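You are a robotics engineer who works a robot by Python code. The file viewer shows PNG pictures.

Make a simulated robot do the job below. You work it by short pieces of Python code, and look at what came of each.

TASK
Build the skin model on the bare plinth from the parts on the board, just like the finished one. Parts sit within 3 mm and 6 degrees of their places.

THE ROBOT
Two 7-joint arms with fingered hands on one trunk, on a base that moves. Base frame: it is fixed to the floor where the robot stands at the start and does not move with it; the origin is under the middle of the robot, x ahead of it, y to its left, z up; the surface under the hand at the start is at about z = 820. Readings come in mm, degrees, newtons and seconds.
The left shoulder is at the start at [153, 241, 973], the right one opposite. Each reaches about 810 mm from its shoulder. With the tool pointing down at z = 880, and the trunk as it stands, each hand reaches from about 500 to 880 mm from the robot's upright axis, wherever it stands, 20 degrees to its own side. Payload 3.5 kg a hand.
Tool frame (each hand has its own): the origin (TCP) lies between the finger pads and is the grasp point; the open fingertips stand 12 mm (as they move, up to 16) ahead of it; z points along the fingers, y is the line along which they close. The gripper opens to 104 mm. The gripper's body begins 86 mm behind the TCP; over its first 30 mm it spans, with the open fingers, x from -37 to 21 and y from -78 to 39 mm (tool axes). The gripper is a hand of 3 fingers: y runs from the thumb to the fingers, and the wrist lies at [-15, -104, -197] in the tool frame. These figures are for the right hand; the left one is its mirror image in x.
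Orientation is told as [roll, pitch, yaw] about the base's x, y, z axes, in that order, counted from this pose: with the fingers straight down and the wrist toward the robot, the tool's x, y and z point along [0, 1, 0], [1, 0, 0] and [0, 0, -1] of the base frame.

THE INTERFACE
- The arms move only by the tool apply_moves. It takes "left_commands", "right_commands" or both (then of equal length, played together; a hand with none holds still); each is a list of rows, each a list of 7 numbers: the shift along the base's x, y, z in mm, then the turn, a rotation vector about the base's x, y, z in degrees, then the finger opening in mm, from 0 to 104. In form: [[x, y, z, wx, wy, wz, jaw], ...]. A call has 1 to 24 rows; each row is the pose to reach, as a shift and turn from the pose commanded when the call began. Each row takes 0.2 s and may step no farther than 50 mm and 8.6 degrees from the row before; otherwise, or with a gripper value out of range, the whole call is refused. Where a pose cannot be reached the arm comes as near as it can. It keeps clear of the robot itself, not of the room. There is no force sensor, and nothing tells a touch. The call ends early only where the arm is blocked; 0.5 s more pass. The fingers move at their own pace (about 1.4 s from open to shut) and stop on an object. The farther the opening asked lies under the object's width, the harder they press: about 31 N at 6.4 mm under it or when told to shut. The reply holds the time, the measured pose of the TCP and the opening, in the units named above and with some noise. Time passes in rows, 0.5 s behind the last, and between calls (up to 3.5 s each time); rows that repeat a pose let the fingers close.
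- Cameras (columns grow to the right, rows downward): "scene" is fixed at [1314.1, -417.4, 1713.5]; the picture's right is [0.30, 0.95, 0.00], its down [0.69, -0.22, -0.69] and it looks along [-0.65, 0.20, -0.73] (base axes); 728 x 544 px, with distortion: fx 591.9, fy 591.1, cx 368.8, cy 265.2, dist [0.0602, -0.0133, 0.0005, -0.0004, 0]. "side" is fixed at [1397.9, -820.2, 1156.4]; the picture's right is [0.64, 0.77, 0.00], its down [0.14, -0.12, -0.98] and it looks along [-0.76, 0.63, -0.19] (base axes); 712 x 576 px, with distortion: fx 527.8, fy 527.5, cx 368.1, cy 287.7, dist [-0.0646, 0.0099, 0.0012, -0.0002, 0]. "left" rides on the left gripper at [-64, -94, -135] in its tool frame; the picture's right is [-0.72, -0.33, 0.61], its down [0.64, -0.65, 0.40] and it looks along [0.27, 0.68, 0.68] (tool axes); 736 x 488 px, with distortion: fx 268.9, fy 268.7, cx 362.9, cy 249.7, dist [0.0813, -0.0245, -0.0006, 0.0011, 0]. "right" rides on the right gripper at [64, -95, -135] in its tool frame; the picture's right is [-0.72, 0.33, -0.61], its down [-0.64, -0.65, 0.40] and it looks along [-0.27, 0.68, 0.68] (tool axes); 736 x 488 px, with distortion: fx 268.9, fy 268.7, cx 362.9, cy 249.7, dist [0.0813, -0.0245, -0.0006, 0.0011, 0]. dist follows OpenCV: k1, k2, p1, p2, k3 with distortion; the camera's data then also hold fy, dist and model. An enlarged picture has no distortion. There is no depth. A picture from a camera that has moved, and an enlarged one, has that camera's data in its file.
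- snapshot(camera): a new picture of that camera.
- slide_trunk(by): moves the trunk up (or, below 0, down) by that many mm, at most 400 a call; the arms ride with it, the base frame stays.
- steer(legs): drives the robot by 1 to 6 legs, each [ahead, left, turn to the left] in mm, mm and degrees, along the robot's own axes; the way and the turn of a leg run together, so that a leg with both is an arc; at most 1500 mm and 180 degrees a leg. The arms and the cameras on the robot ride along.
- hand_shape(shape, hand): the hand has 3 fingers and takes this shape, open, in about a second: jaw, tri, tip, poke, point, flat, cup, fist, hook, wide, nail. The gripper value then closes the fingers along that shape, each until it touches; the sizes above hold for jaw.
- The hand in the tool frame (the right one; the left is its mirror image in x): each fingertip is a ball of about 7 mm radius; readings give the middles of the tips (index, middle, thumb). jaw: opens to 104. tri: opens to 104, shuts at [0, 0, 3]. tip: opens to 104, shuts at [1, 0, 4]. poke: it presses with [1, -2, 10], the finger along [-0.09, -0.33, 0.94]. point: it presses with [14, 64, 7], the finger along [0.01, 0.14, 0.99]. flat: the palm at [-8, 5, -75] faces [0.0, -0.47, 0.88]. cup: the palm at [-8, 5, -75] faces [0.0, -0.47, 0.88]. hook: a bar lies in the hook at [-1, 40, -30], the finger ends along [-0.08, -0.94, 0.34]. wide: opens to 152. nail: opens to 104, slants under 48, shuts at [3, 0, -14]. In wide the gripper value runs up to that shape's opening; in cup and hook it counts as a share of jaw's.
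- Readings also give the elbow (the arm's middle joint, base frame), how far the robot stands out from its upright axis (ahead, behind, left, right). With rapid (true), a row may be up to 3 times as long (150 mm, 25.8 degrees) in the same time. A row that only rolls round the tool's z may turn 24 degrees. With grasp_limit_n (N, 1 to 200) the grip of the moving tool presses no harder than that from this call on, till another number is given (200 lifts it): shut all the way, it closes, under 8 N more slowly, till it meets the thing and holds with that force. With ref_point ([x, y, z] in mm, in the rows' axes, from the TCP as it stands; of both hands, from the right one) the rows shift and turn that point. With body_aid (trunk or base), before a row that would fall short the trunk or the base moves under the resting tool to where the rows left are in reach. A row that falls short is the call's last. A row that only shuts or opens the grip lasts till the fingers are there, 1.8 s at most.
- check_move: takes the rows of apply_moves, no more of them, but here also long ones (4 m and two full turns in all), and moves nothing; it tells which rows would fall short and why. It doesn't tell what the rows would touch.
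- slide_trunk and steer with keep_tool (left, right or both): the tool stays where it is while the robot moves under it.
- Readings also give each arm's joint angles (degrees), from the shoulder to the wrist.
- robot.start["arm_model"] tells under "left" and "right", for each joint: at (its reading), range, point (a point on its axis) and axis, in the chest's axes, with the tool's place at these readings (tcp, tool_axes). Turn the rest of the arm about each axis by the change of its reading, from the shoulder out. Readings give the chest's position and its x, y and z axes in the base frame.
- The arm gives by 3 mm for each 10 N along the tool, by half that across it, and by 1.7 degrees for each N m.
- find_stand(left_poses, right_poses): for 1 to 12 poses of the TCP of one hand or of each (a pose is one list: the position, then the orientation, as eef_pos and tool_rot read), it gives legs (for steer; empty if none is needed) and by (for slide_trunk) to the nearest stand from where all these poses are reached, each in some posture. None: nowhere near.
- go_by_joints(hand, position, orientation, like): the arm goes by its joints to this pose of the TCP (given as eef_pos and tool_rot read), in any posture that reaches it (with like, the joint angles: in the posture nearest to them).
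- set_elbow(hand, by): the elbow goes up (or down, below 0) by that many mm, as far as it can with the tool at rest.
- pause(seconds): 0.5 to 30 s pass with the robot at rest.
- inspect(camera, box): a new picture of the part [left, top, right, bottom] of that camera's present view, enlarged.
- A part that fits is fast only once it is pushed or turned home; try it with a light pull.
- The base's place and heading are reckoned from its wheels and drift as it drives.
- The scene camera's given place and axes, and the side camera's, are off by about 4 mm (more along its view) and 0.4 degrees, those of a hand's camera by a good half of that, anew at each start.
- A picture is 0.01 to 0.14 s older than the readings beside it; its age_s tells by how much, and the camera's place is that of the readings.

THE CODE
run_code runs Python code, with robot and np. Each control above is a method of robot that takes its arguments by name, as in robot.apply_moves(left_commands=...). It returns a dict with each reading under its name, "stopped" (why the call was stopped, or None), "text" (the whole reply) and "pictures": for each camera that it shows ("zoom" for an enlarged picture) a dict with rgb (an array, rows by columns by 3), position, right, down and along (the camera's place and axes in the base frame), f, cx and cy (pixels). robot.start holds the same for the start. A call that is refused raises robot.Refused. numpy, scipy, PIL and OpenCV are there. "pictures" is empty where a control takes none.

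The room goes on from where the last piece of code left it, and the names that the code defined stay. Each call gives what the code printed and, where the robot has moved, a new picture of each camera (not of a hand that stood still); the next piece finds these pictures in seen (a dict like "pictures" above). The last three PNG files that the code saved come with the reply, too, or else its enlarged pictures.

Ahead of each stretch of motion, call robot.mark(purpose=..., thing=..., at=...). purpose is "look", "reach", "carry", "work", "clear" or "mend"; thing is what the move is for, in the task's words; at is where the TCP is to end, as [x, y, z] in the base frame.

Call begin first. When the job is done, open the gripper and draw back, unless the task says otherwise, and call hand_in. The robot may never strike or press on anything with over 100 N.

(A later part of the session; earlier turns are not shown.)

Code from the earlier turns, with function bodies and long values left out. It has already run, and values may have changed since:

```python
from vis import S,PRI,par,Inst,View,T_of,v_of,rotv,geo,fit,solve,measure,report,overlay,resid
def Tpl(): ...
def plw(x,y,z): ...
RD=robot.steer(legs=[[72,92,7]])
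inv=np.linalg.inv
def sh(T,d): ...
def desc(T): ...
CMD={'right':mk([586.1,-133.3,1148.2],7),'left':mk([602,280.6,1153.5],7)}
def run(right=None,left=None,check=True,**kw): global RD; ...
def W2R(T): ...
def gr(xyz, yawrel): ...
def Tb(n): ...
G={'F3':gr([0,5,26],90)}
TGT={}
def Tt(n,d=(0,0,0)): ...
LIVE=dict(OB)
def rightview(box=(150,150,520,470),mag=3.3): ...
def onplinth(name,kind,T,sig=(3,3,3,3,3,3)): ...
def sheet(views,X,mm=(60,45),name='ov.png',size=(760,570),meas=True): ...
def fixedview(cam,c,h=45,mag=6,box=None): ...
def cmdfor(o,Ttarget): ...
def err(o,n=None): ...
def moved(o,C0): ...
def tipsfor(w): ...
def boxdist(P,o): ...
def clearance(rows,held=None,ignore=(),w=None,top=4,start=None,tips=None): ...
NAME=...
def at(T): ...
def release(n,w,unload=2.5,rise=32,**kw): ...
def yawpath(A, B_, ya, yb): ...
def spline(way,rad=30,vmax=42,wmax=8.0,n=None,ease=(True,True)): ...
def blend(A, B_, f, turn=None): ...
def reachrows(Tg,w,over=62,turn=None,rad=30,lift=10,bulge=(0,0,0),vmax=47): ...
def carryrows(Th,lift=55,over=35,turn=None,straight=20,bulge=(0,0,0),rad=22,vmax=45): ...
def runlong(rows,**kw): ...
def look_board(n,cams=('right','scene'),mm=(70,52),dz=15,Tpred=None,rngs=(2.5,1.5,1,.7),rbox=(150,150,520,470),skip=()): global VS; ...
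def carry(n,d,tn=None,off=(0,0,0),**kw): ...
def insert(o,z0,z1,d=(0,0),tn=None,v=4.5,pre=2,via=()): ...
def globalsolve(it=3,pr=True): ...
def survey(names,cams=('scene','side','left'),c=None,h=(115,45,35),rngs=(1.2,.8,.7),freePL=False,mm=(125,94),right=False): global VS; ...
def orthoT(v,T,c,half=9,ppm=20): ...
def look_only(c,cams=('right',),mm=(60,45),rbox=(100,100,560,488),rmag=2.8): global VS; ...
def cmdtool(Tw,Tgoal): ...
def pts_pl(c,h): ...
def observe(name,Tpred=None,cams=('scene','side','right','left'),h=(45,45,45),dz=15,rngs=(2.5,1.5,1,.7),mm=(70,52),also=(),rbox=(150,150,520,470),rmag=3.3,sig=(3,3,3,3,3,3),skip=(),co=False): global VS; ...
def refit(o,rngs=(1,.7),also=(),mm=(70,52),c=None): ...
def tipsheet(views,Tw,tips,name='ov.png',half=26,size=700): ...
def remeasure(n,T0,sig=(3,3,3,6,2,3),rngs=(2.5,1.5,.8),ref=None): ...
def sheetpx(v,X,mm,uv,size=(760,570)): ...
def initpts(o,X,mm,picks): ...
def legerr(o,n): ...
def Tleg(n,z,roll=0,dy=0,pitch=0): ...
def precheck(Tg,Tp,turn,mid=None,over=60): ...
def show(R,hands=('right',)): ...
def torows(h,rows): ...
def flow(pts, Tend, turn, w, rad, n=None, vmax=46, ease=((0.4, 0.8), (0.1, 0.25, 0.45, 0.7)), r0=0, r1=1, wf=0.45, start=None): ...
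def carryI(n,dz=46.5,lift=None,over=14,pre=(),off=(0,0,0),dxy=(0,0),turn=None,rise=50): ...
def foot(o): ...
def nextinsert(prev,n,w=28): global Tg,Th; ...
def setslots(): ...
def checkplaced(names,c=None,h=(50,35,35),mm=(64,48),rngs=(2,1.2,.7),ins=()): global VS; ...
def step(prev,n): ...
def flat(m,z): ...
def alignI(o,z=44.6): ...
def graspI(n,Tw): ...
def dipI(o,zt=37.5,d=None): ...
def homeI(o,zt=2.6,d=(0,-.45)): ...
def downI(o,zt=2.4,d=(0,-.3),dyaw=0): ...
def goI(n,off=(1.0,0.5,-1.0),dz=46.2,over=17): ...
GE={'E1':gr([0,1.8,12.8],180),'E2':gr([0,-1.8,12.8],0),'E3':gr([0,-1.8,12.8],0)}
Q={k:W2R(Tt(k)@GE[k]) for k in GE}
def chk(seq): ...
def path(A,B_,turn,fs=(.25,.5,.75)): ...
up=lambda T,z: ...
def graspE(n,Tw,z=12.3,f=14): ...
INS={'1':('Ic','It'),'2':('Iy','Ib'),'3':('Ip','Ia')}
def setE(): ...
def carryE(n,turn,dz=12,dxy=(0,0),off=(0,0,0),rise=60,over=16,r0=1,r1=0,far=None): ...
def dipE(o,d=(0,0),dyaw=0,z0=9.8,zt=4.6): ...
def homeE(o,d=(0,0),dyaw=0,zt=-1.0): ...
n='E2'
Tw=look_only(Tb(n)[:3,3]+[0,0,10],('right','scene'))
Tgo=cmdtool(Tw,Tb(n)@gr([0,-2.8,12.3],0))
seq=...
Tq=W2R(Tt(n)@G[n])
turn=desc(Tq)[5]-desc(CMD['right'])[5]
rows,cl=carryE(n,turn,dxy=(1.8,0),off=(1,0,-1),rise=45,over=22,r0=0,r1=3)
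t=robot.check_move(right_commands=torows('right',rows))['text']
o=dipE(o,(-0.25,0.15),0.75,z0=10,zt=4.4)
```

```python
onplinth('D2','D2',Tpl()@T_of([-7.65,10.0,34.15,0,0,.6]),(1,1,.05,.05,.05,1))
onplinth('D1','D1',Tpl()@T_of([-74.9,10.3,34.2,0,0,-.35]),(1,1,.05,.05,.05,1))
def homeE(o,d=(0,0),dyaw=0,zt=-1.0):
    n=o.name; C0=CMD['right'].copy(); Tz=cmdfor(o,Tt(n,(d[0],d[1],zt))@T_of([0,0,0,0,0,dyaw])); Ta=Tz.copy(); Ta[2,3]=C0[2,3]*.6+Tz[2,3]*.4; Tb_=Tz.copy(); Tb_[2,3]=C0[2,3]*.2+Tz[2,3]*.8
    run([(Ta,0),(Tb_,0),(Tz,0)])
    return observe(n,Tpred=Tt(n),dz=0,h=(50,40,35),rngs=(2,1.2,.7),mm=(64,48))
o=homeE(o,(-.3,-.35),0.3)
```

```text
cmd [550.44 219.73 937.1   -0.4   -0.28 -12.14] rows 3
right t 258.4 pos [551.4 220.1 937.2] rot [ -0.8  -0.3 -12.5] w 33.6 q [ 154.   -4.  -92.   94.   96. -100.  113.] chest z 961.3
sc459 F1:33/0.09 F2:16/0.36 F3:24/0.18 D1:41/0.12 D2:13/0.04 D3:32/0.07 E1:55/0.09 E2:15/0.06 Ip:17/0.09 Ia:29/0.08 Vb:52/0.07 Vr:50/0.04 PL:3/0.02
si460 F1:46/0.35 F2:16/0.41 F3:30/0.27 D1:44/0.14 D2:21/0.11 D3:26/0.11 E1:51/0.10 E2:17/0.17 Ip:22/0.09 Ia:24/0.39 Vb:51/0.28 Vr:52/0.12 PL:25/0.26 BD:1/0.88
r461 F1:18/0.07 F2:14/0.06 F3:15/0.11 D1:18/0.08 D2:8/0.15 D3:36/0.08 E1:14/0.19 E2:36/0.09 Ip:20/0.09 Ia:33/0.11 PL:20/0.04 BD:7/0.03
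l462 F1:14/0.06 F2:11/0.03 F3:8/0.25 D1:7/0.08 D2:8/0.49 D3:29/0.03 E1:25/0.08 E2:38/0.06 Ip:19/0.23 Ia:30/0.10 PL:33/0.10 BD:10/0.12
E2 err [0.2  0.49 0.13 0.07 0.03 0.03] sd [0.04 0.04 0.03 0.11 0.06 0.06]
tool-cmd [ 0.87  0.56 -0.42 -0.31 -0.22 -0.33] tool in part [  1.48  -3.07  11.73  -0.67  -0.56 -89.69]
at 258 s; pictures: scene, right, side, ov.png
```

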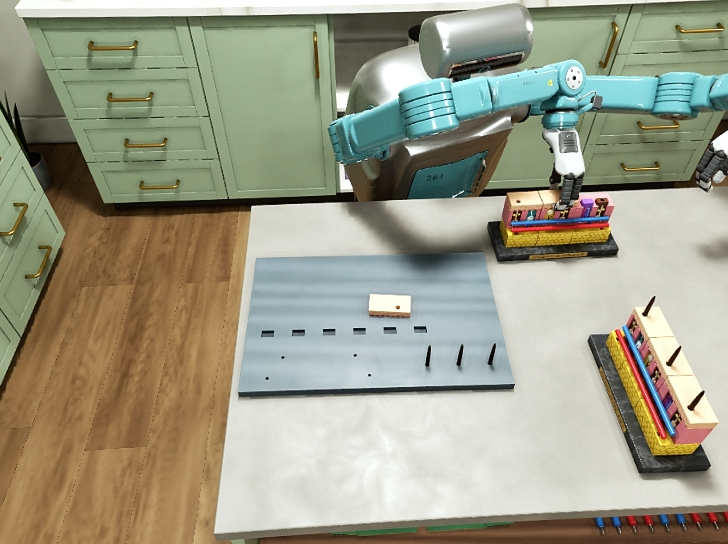

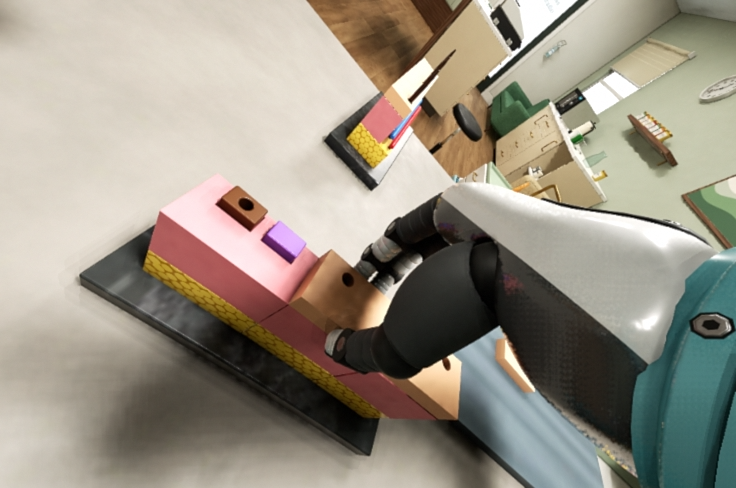

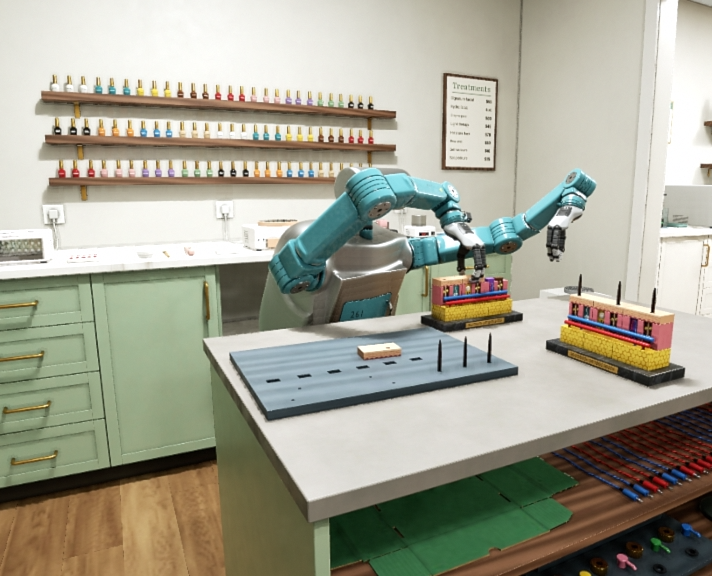

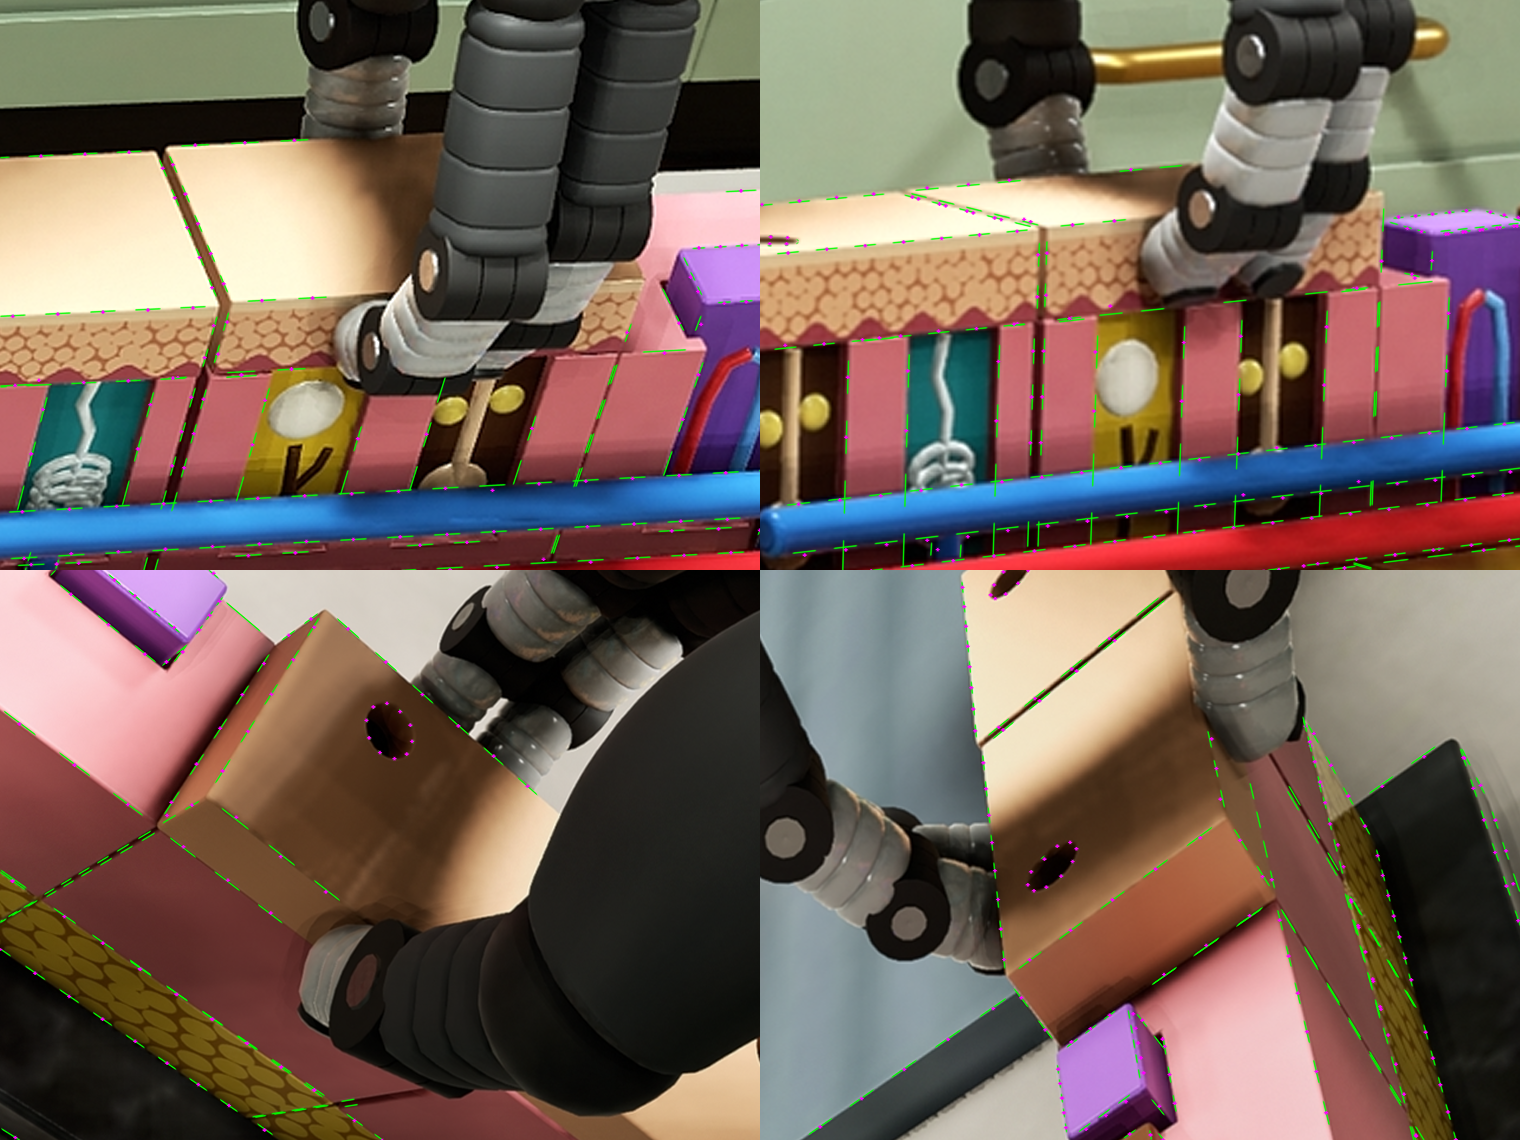

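```python
C=CMD['right']; dv=W2R(Tpl())[:3,:3]@np.array([-0.85,-0.25,0.6]); C2=sh(C,dv); E_=sh(C2,[0,0,22])
robot.mark(purpose='clear',thing=NAME['E2'],at=at(E_))
run([(C2,0),(C2,54)]+spline([(C2,54),(E_,54)],vmax=22,ease=(True,False)))
n='E3'; Tg=W2R(Tb(n)@GE[n]); Th=sh(Tg,[0,0,13]); robot.mark(purpose='reach',thing=NAME[n],at=at(Tg))
C1=CMD['right']; u=Th[:3,3]-C1[:3,3]; u[2]=0; u/=np.linalg.norm(u)
rows=flow([C1[:3,3]+u*25+[0,0,8],C1[:3,3]+u*150+[0,0,3],Th[:3,3]+[0,0,28]-u*10],Th,None,56,rad=[20,60,30],r1=1,vmax=48,ease=((.5,.85),(.12,.3,.6)))
cl=clearance(rows,top=5)
if cl[0][1][0]>4:
    run(rows)
    checkplaced(['E2','E1','D3'],ins=['Ip','Ia'],c=plw(20,10,80),h=(90,35,30),mm=(90,60)); setslots()
    Tw=look_only(Tb(n)[:3,3]+[0,0,10],('right','scene')); print('tool in part',desc(inv(Tb(n))@Tw))
```

```text
cmd [550.49 218.85 959.7   -0.4   -0.28 -12.14] rows 4
right t 260.7 pos [551.1 216.6 958.8] rot [ -0.4  -0.4 -12.1] w 52.8 q [ 155.   -3.  -90.   91.   97. -101.  110.] chest z 961.3
clearance [('hand-E3', 6.8, 12), ('hand-E2', 12.1, 1), ('hand-E1', 12.4, 4), ('hand-BD', 14.6, 12), ('hand-Ic', 20.8, 3)]
cmd [ 646.17 -166.72  863.35   -0.01    0.01  -20.89] rows 12
right t 263.4 pos [ 646.8 -166.   863.1] rot [  0.3  -0.1 -21.1] w 55.0 q [ 146.   70. -103.  128.   72.  -93.   83.] chest z 962.4
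sc468 F1:14/0.11 F2:16/0.22 F3:24/0.16 D1:16/0.15 D2:17/0.08 D3:35/0.05 E1:33/0.04 E2:41/0.04 Ip:19/0.14 Ia:29/0.07 Vb:52/0.08 Vr:50/0.02 PL:3/0.00
si469 F1:46/0.27 F2:16/0.44 F3:30/0.24 D1:41/0.17 D2:22/0.08 D3:26/0.08 E1:44/0.11 E2:37/0.12 Ip:22/0.20 Ia:21/0.36 Vb:51/0.31 Vr:52/0.11 PL:25/0.24 BD:1/0.04
l470 F1:14/0.10 F2:11/0.11 F3:28/0.16 D1:22/0.07 D2:15/0.14 D3:47/0.04 E1:40/0.08 E2:46/0.10 Ip:19/0.23 Ia:30/0.09 Vb:1/0.11 Vr:4/0.13 PL:40/0.04 BD:13/0.15
Ip [ 0.3  -0.48 -0.42  1.43  0.16  0.46]
Ia [ 0.04 -0.29 -0.43  1.1   0.15  0.74]
E2 [-0.61 -0.52  0.36  0.19  0.06 -0.36]
E1 [-0.26 -0.36  0.4   0.14  0.02 -0.27]
D3 [ 0.12  0.12 -0.17 -0.23  0.14  0.21]
coarse (array([-1.,  2.]), np.float64(2.6454235326827495))
r471 E3:38/0.08 H1:16/0.08 H2:8/0.04 BD:16/0.04
sc472 E3:21/0.06 H1:4/0.14
noise [ 0.44 -0.07  0.38 -0.08  0.01 -0.01] tool-cmd [ 1.16  0.02  0.12  0.34 -0.13 -0.11]
tool in part [  0.43  -3.47  25.92   0.34  -0.13 -90.11]
at 263 s; pictures: scene, right, side, ov1.png, ov.png
```

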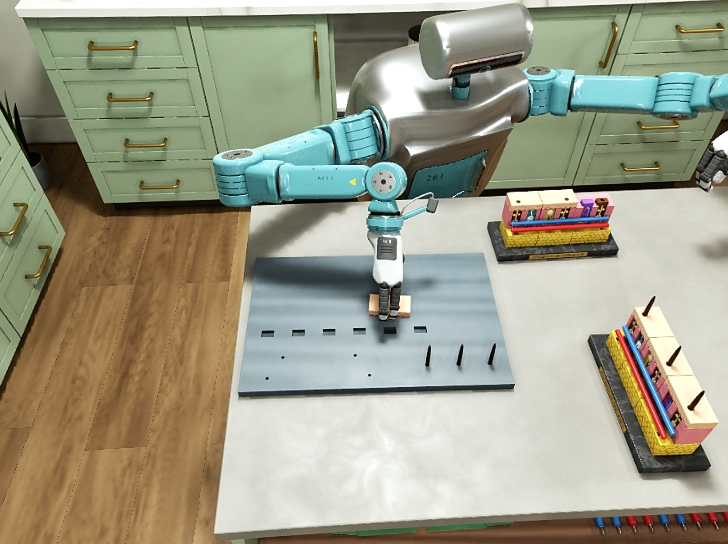

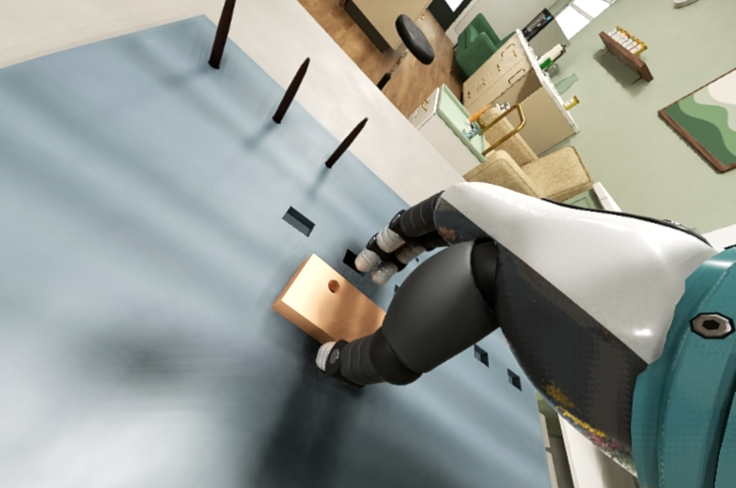

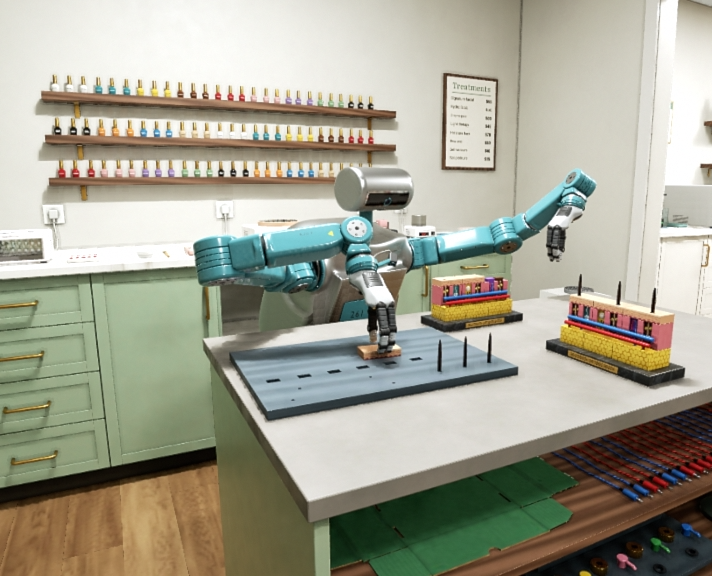

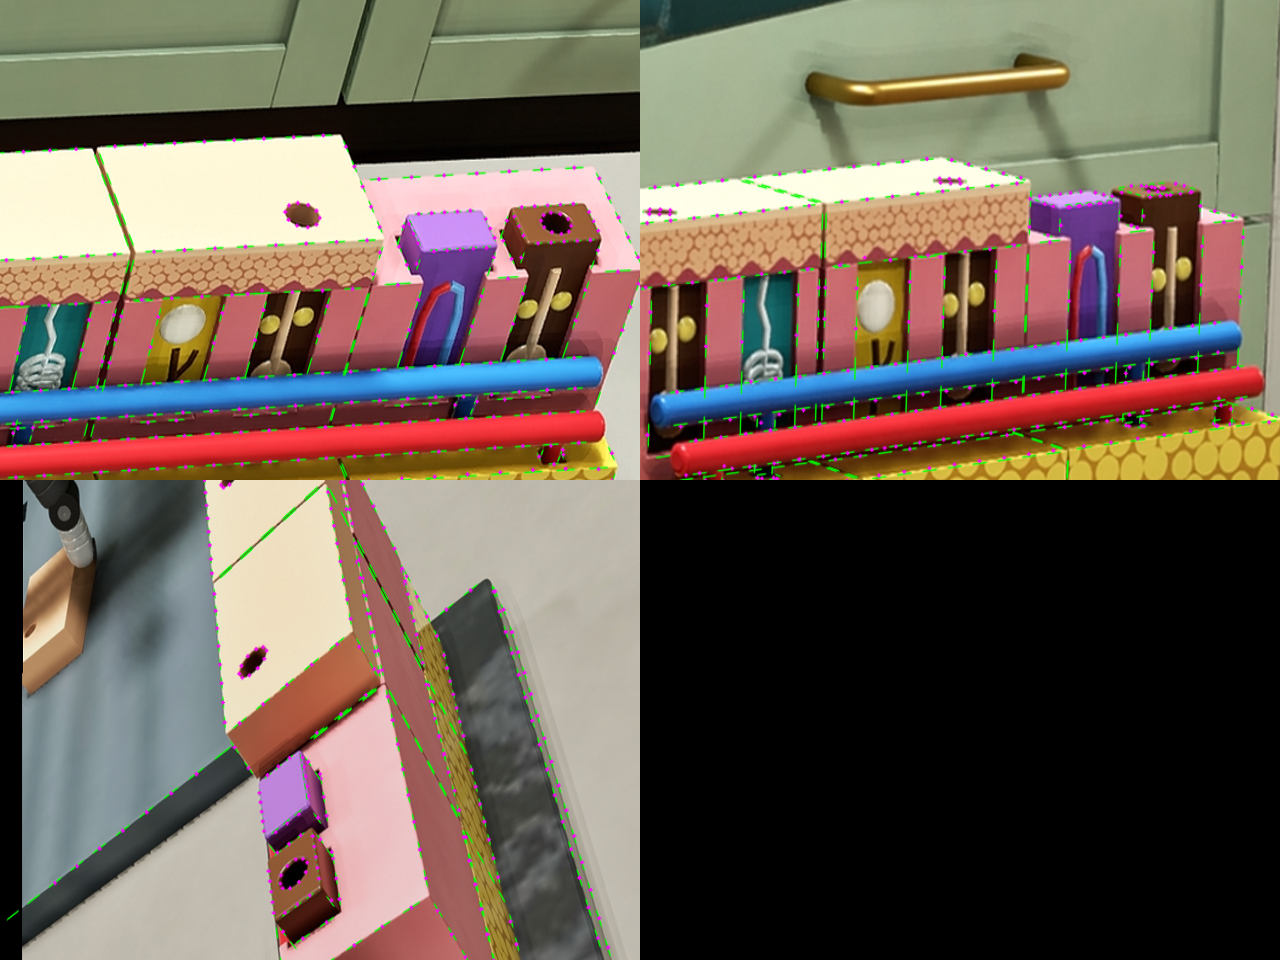

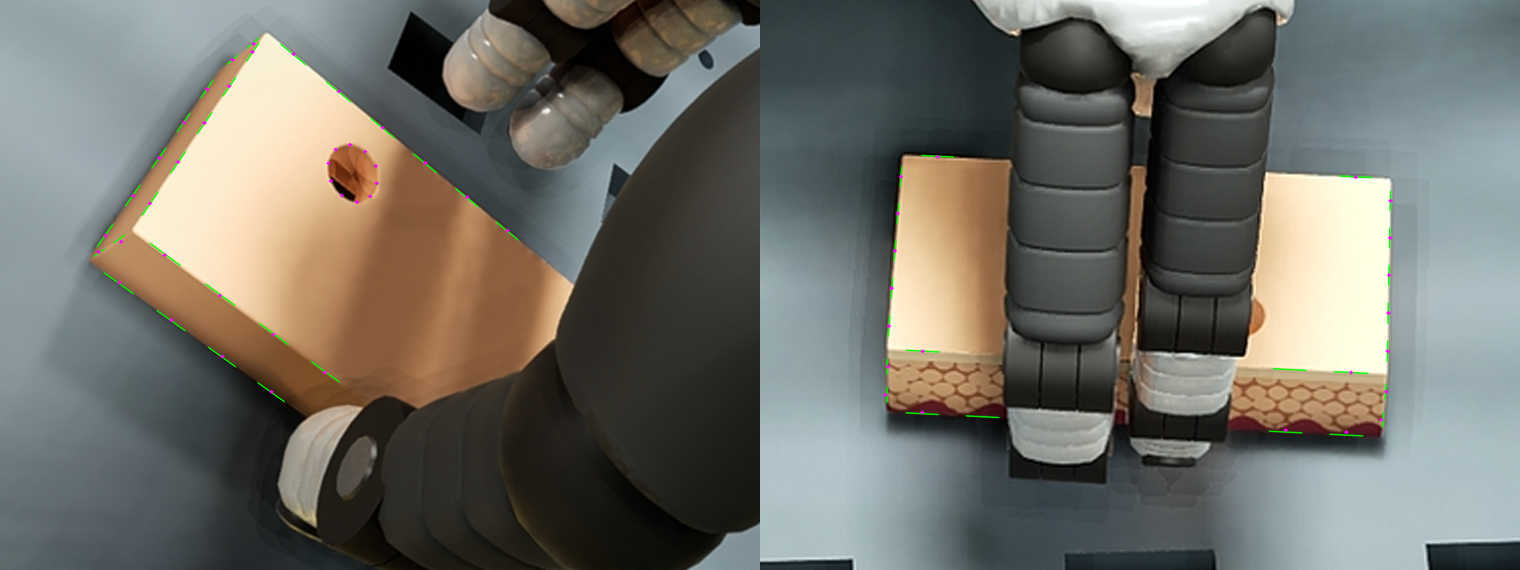

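```python
GE['E3']=gr([0,-3.0,12.8],0); graspE(n,Tw)
pa,pb=[(inv(Tpl())@LIVE[m].T())[:3,3] for m in INS['3']]; m_=(pa+pb)/2; TGT['E3']=np.array([m_[0],m_[1]+9.5,81.85]); print(TGT['E3'],np.degrees(np.arctan2(*(pb-pa)[1::-1])))
```

```text
cmd [ 645.75 -166.89  849.74   -0.35    0.14  -20.78] rows 5
right t 265.8 pos [ 647.  -166.7  849.2] rot [ -0.4   0.3 -20.9] w 35.4 q [ 144.   70. -104.  129.   71.  -92.   84.] chest z 962.4
[[6.1, 23.1, 3.9], [-11.2, 23.2, 4.7], [0.5, -28.2, 3.2]]
r474 E3:35/0.06 H1:1/0.16 BD:3/0.03
sc475 E3:21/0.05 H1:4/0.11
si476 E3:29/0.07 PL:8/0.10 BD:22/0.21
E3 moved [ 0.01 -0.13  0.23  0.02 -0.05 -0.85]
tool-cmd [ 1.57 -0.1  -0.24  0.1   0.17 -0.15] tool in part [  0.21  -3.44  11.71  -0.29   0.28 -89.19]
[66.83 10.14 81.85] 0.6147077343771665
at 266 s; pictures: scene, right, side, ov.png
```

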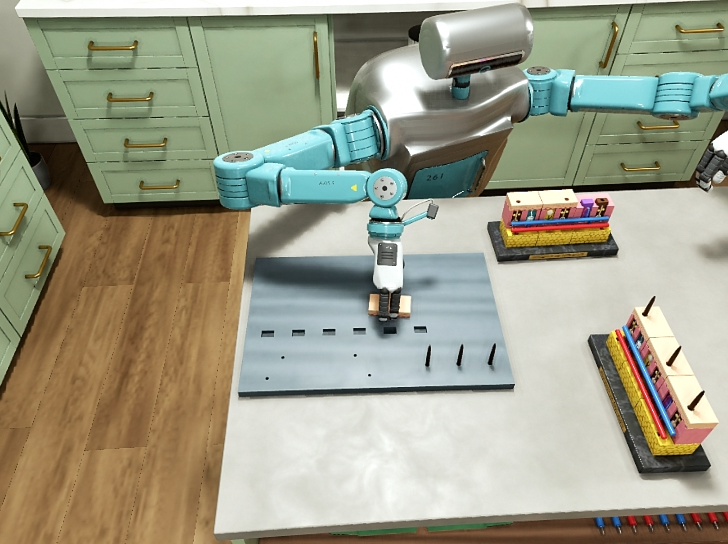

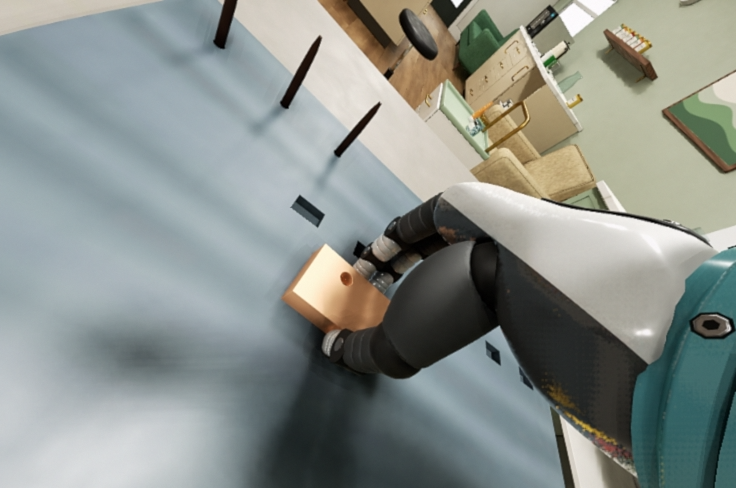

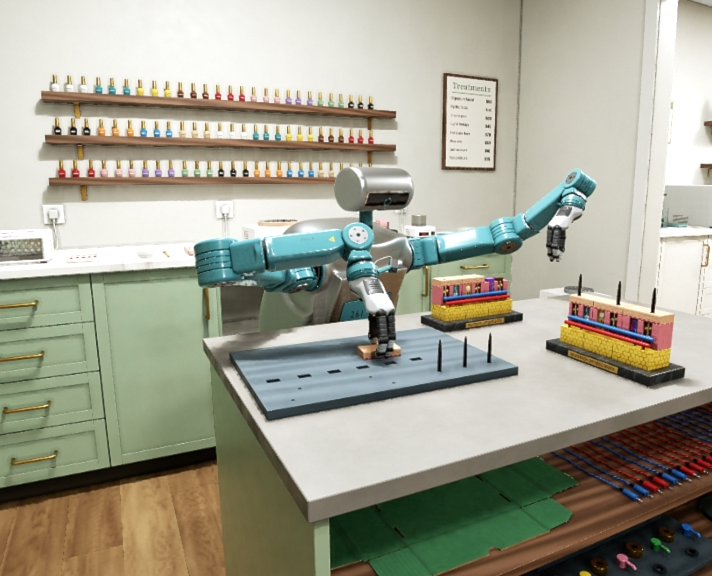

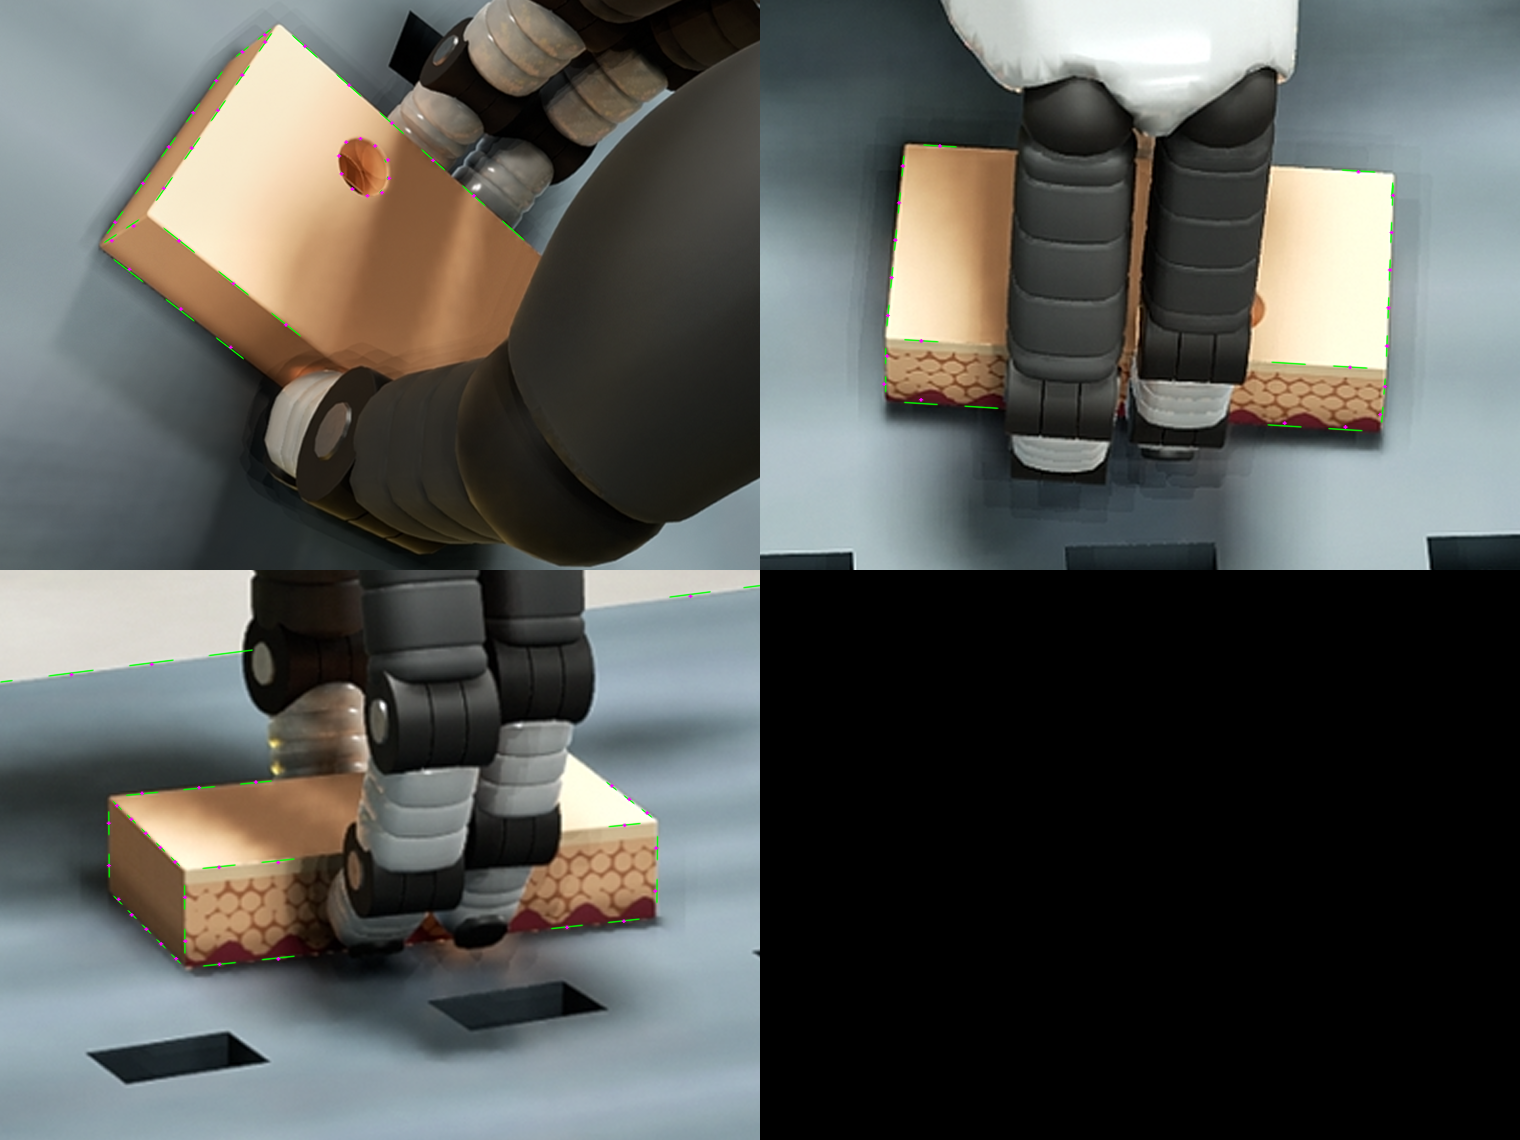

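```python
C=CMD['right']; Th=sh(W2R(Tt(n,(2.8,0,12.5))@G[n]),-np.array([1.5,0,-1])); A=C[:3,3]+[0,0,55]; top=Th[:3,3]+[0,0,22]; u=top-A; u[2]=0; L=np.linalg.norm(u); u/=L
B_=A+u*170; B_[2]=top[2]+2
rows=flow([A,B_,top],Th,None,0,rad=[30,80,19],ease=((.25,.55,.8),(.1,.25,.5,.8)),r0=1,r1=3)
cl=clearance(rows,held=(n,G[n]),w=RD['right_grip_width'],tips=RD['right_fingertips'],top=6); print(len(rows))
for T,j in rows[-6:]: print(desc(T))
if cl[0][1][0]>2.5:
    robot.mark(purpose='carry',thing=NAME[n],at=at(W2R(Tt(n)@G[n])))
    run(rows)
    o=observe(n,Tpred=Tt(n,(2,0,12.5)),dz=0,h=(55,40,35),rngs=(3,2,1.2,.7),mm=(68,51))
```

```text
clearance [('part-E2', 3.1, 16), ('hand-BD', 4.0, 1), ('part-Ip', 6.2, 16), ('part-Ia', 6.3, 16), ('hand-Ip', 8.7, 16), ('hand-Ia', 9.1, 16)]
16
[584.57 192.63 972.71  -0.31   0.25 -13.29]
[577.15 236.22 972.41  -0.31   0.26 -12.51]
[571.22 271.09 972.17  -0.3    0.27 -12.01]
[567.9  290.6  964.98  -0.3    0.27 -12.01]
[567.41 293.44 954.44  -0.3    0.27 -12.01]
[567.41 293.46 950.02  -0.3    0.27 -12.01]
cmd [567.41 293.46 950.02  -0.3    0.27 -12.01] rows 16
right t 269.4 pos [569.9 293.2 950.4] rot [ -0.3   0.4 -12. ] w 33.4 q [153. -18. -93.  68.  95. -99. 102.] chest z 962.2
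sc478 F2:8/0.73 F3:15/0.22 D1:4/0.21 D2:17/0.07 D3:20/0.09 E1:2/0.06 E2:41/0.03 E3:22/0.05 Ip:1/0.08 Vb:38/0.10 Vr:37/0.02 PL:1/0.06
si479 F1:35/0.28 F2:16/0.43 F3:30/0.23 D1:34/0.14 D2:22/0.10 D3:26/0.14 E1:37/0.11 E2:37/0.08 E3:20/0.14 Ip:21/0.09 Ia:22/0.22 Vb:51/0.31 Vr:52/0.13 PL:6/0.08
r480 F1:17/0.04 F2:12/0.07 F3:36/0.19 D1:18/0.16 D2:12/0.09 D3:28/0.11 E1:35/0.06 E2:8/0.07 E3:36/0.10 PL:53/0.03
l481 F1:9/0.03 F2:11/0.10 F3:32/0.15 D1:4/0.40 D2:8/0.37 D3:37/0.07 E1:6/0.05 E2:5/0.02 E3:42/0.05 Vb:1/0.22 Vr:4/0.18 PL:38/0.07 BD:2/0.06
E3 err [ 2.99 -1.6  13.52 -0.07  0.12 -0.31] sd [0.04 0.04 0.03 0.1  0.05 0.05]
tool-cmd [ 2.7  -0.22 -0.32 -0.01 -0.   -0.06] tool in part [  0.06  -3.07  11.37  -0.18   0.35 -88.95]
at 269 s; pictures: scene, right, side, ov.png
```

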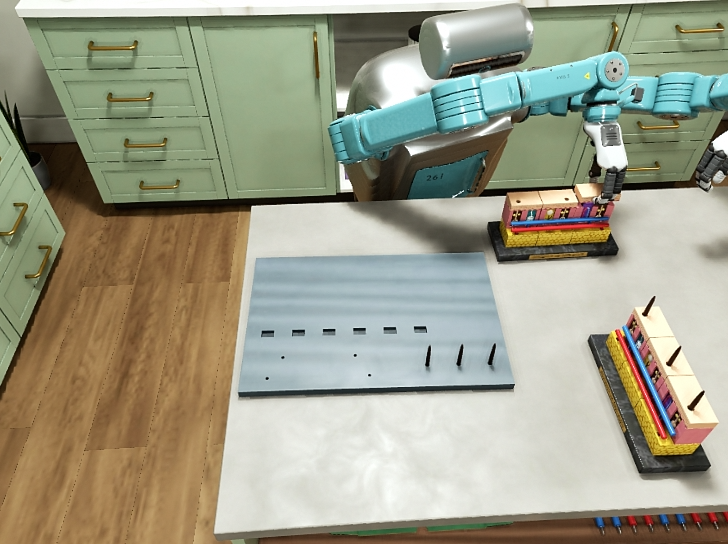

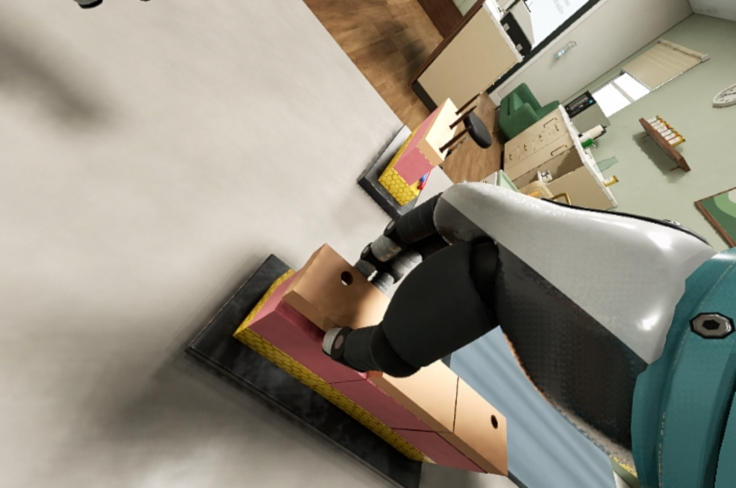

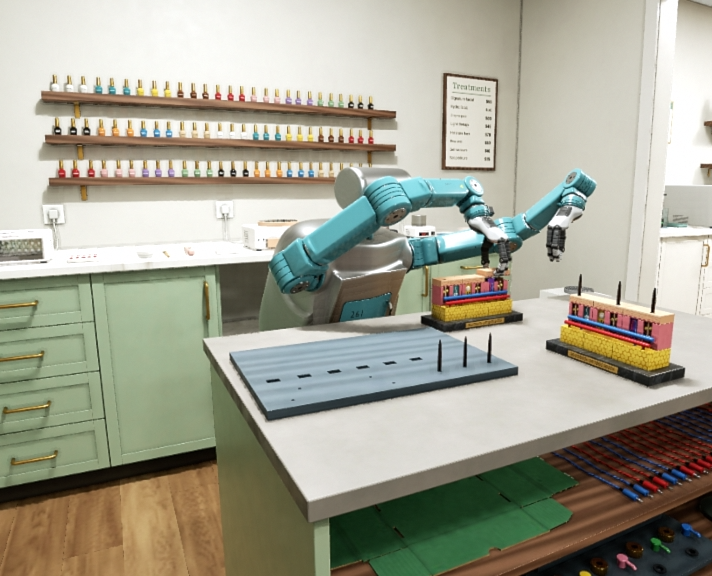

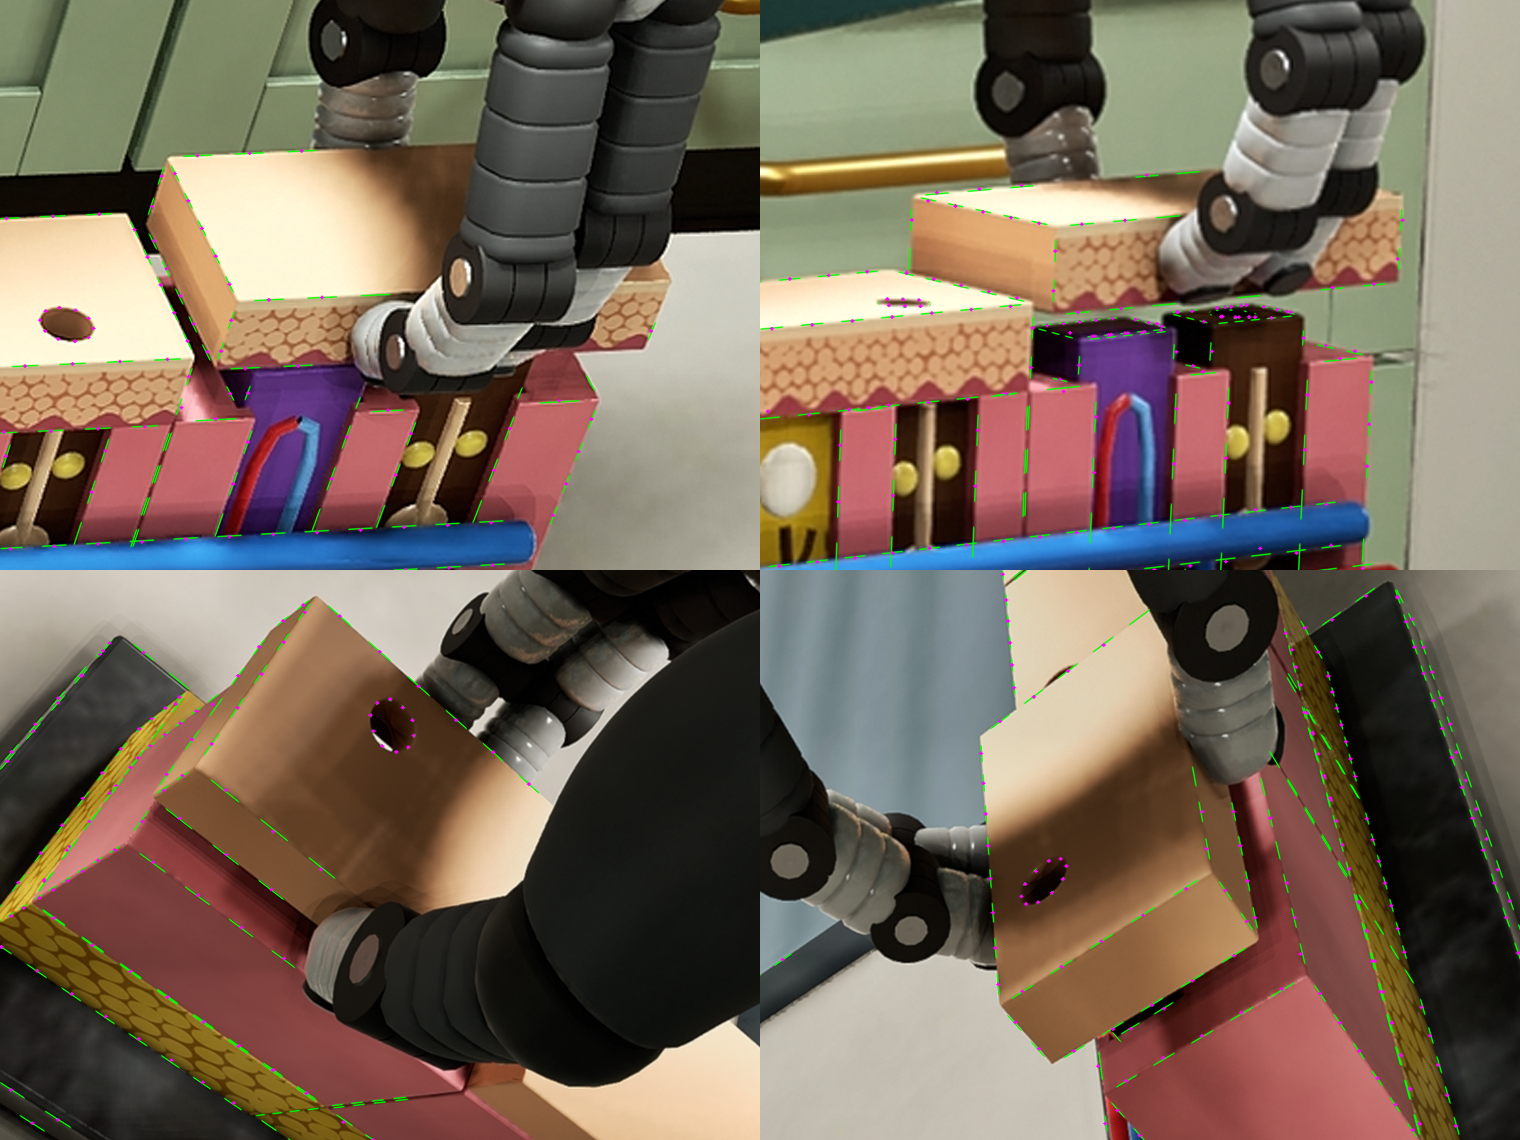

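```python
def dipE(o,d=(0,0),dyaw=0,z0=10.3,zt=4.6):
    n=o.name; C0=CMD['right'].copy(); R_=T_of([0,0,0,0,0,dyaw]); Ta=cmdfor(o,Tt(n,(d[0],d[1],z0))@R_); Tz=cmdfor(o,Tt(n,(d[0],d[1],zt))@R_)
    run([(Ta,0),(blend(Ta,Tz,.15),0),(blend(Ta,Tz,.55),0),(Tz,0)])
    return observe(n,Tpred=moved(o,C0),dz=0,h=(55,40,35),rngs=(3,2,1.2,.7),mm=(68,51))
o=dipE(o,(0.2,-0.7),0.3)
```

```text
cmd [565.92 290.91 941.1   -0.19   0.34 -11.4 ] rows 4
right t 270.5 pos [567.3 291.5 938.6] rot [ -0.2   0.3 -11.5] w 33.4 q [152. -17. -93.  72.  94. -98. 103.] chest z 962.2
sc483 F1:1/1.07 F2:8/0.71 F3:18/0.19 D1:6/0.12 D2:17/0.08 D3:14/0.07 E1:3/0.07 E2:34/0.03 E3:13/0.03 Vb:38/0.10 Vr:37/0.03 PL:2/0.01
si484 F1:38/0.32 F2:16/0.45 F3:30/0.21 D1:34/0.13 D2:22/0.05 D3:22/0.16 E1:37/0.11 E2:30/0.07 E3:16/0.14 Vb:51/0.34 Vr:52/0.12 PL:11/0.11
r485 F1:18/0.06 F2:13/0.04 F3:36/0.19 D1:18/0.14 D2:12/0.07 D3:32/0.10 E1:35/0.06 E2:9/0.10 E3:35/0.08 PL:40/0.05
l486 F1:7/0.04 F2:8/0.06 F3:34/0.15 D2:4/0.34 D3:34/0.03 E1:4/0.08 E2:17/0.02 E3:40/0.04 Vb:1/0.22 Vr:4/0.19 PL:39/0.04 BD:2/0.13
E3 err [ 0.42 -0.19  3.21 -0.01  0.22  0.19] sd [0.05 0.04 0.03 0.11 0.06 0.05]
tool-cmd [ 2.24  0.21 -1.66 -0.06 -0.06 -0.15] tool in part [  0.09  -3.03  11.43  -0.01   0.3  -88.92]
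at 271 s; pictures: scene, right, side, ov.png
```

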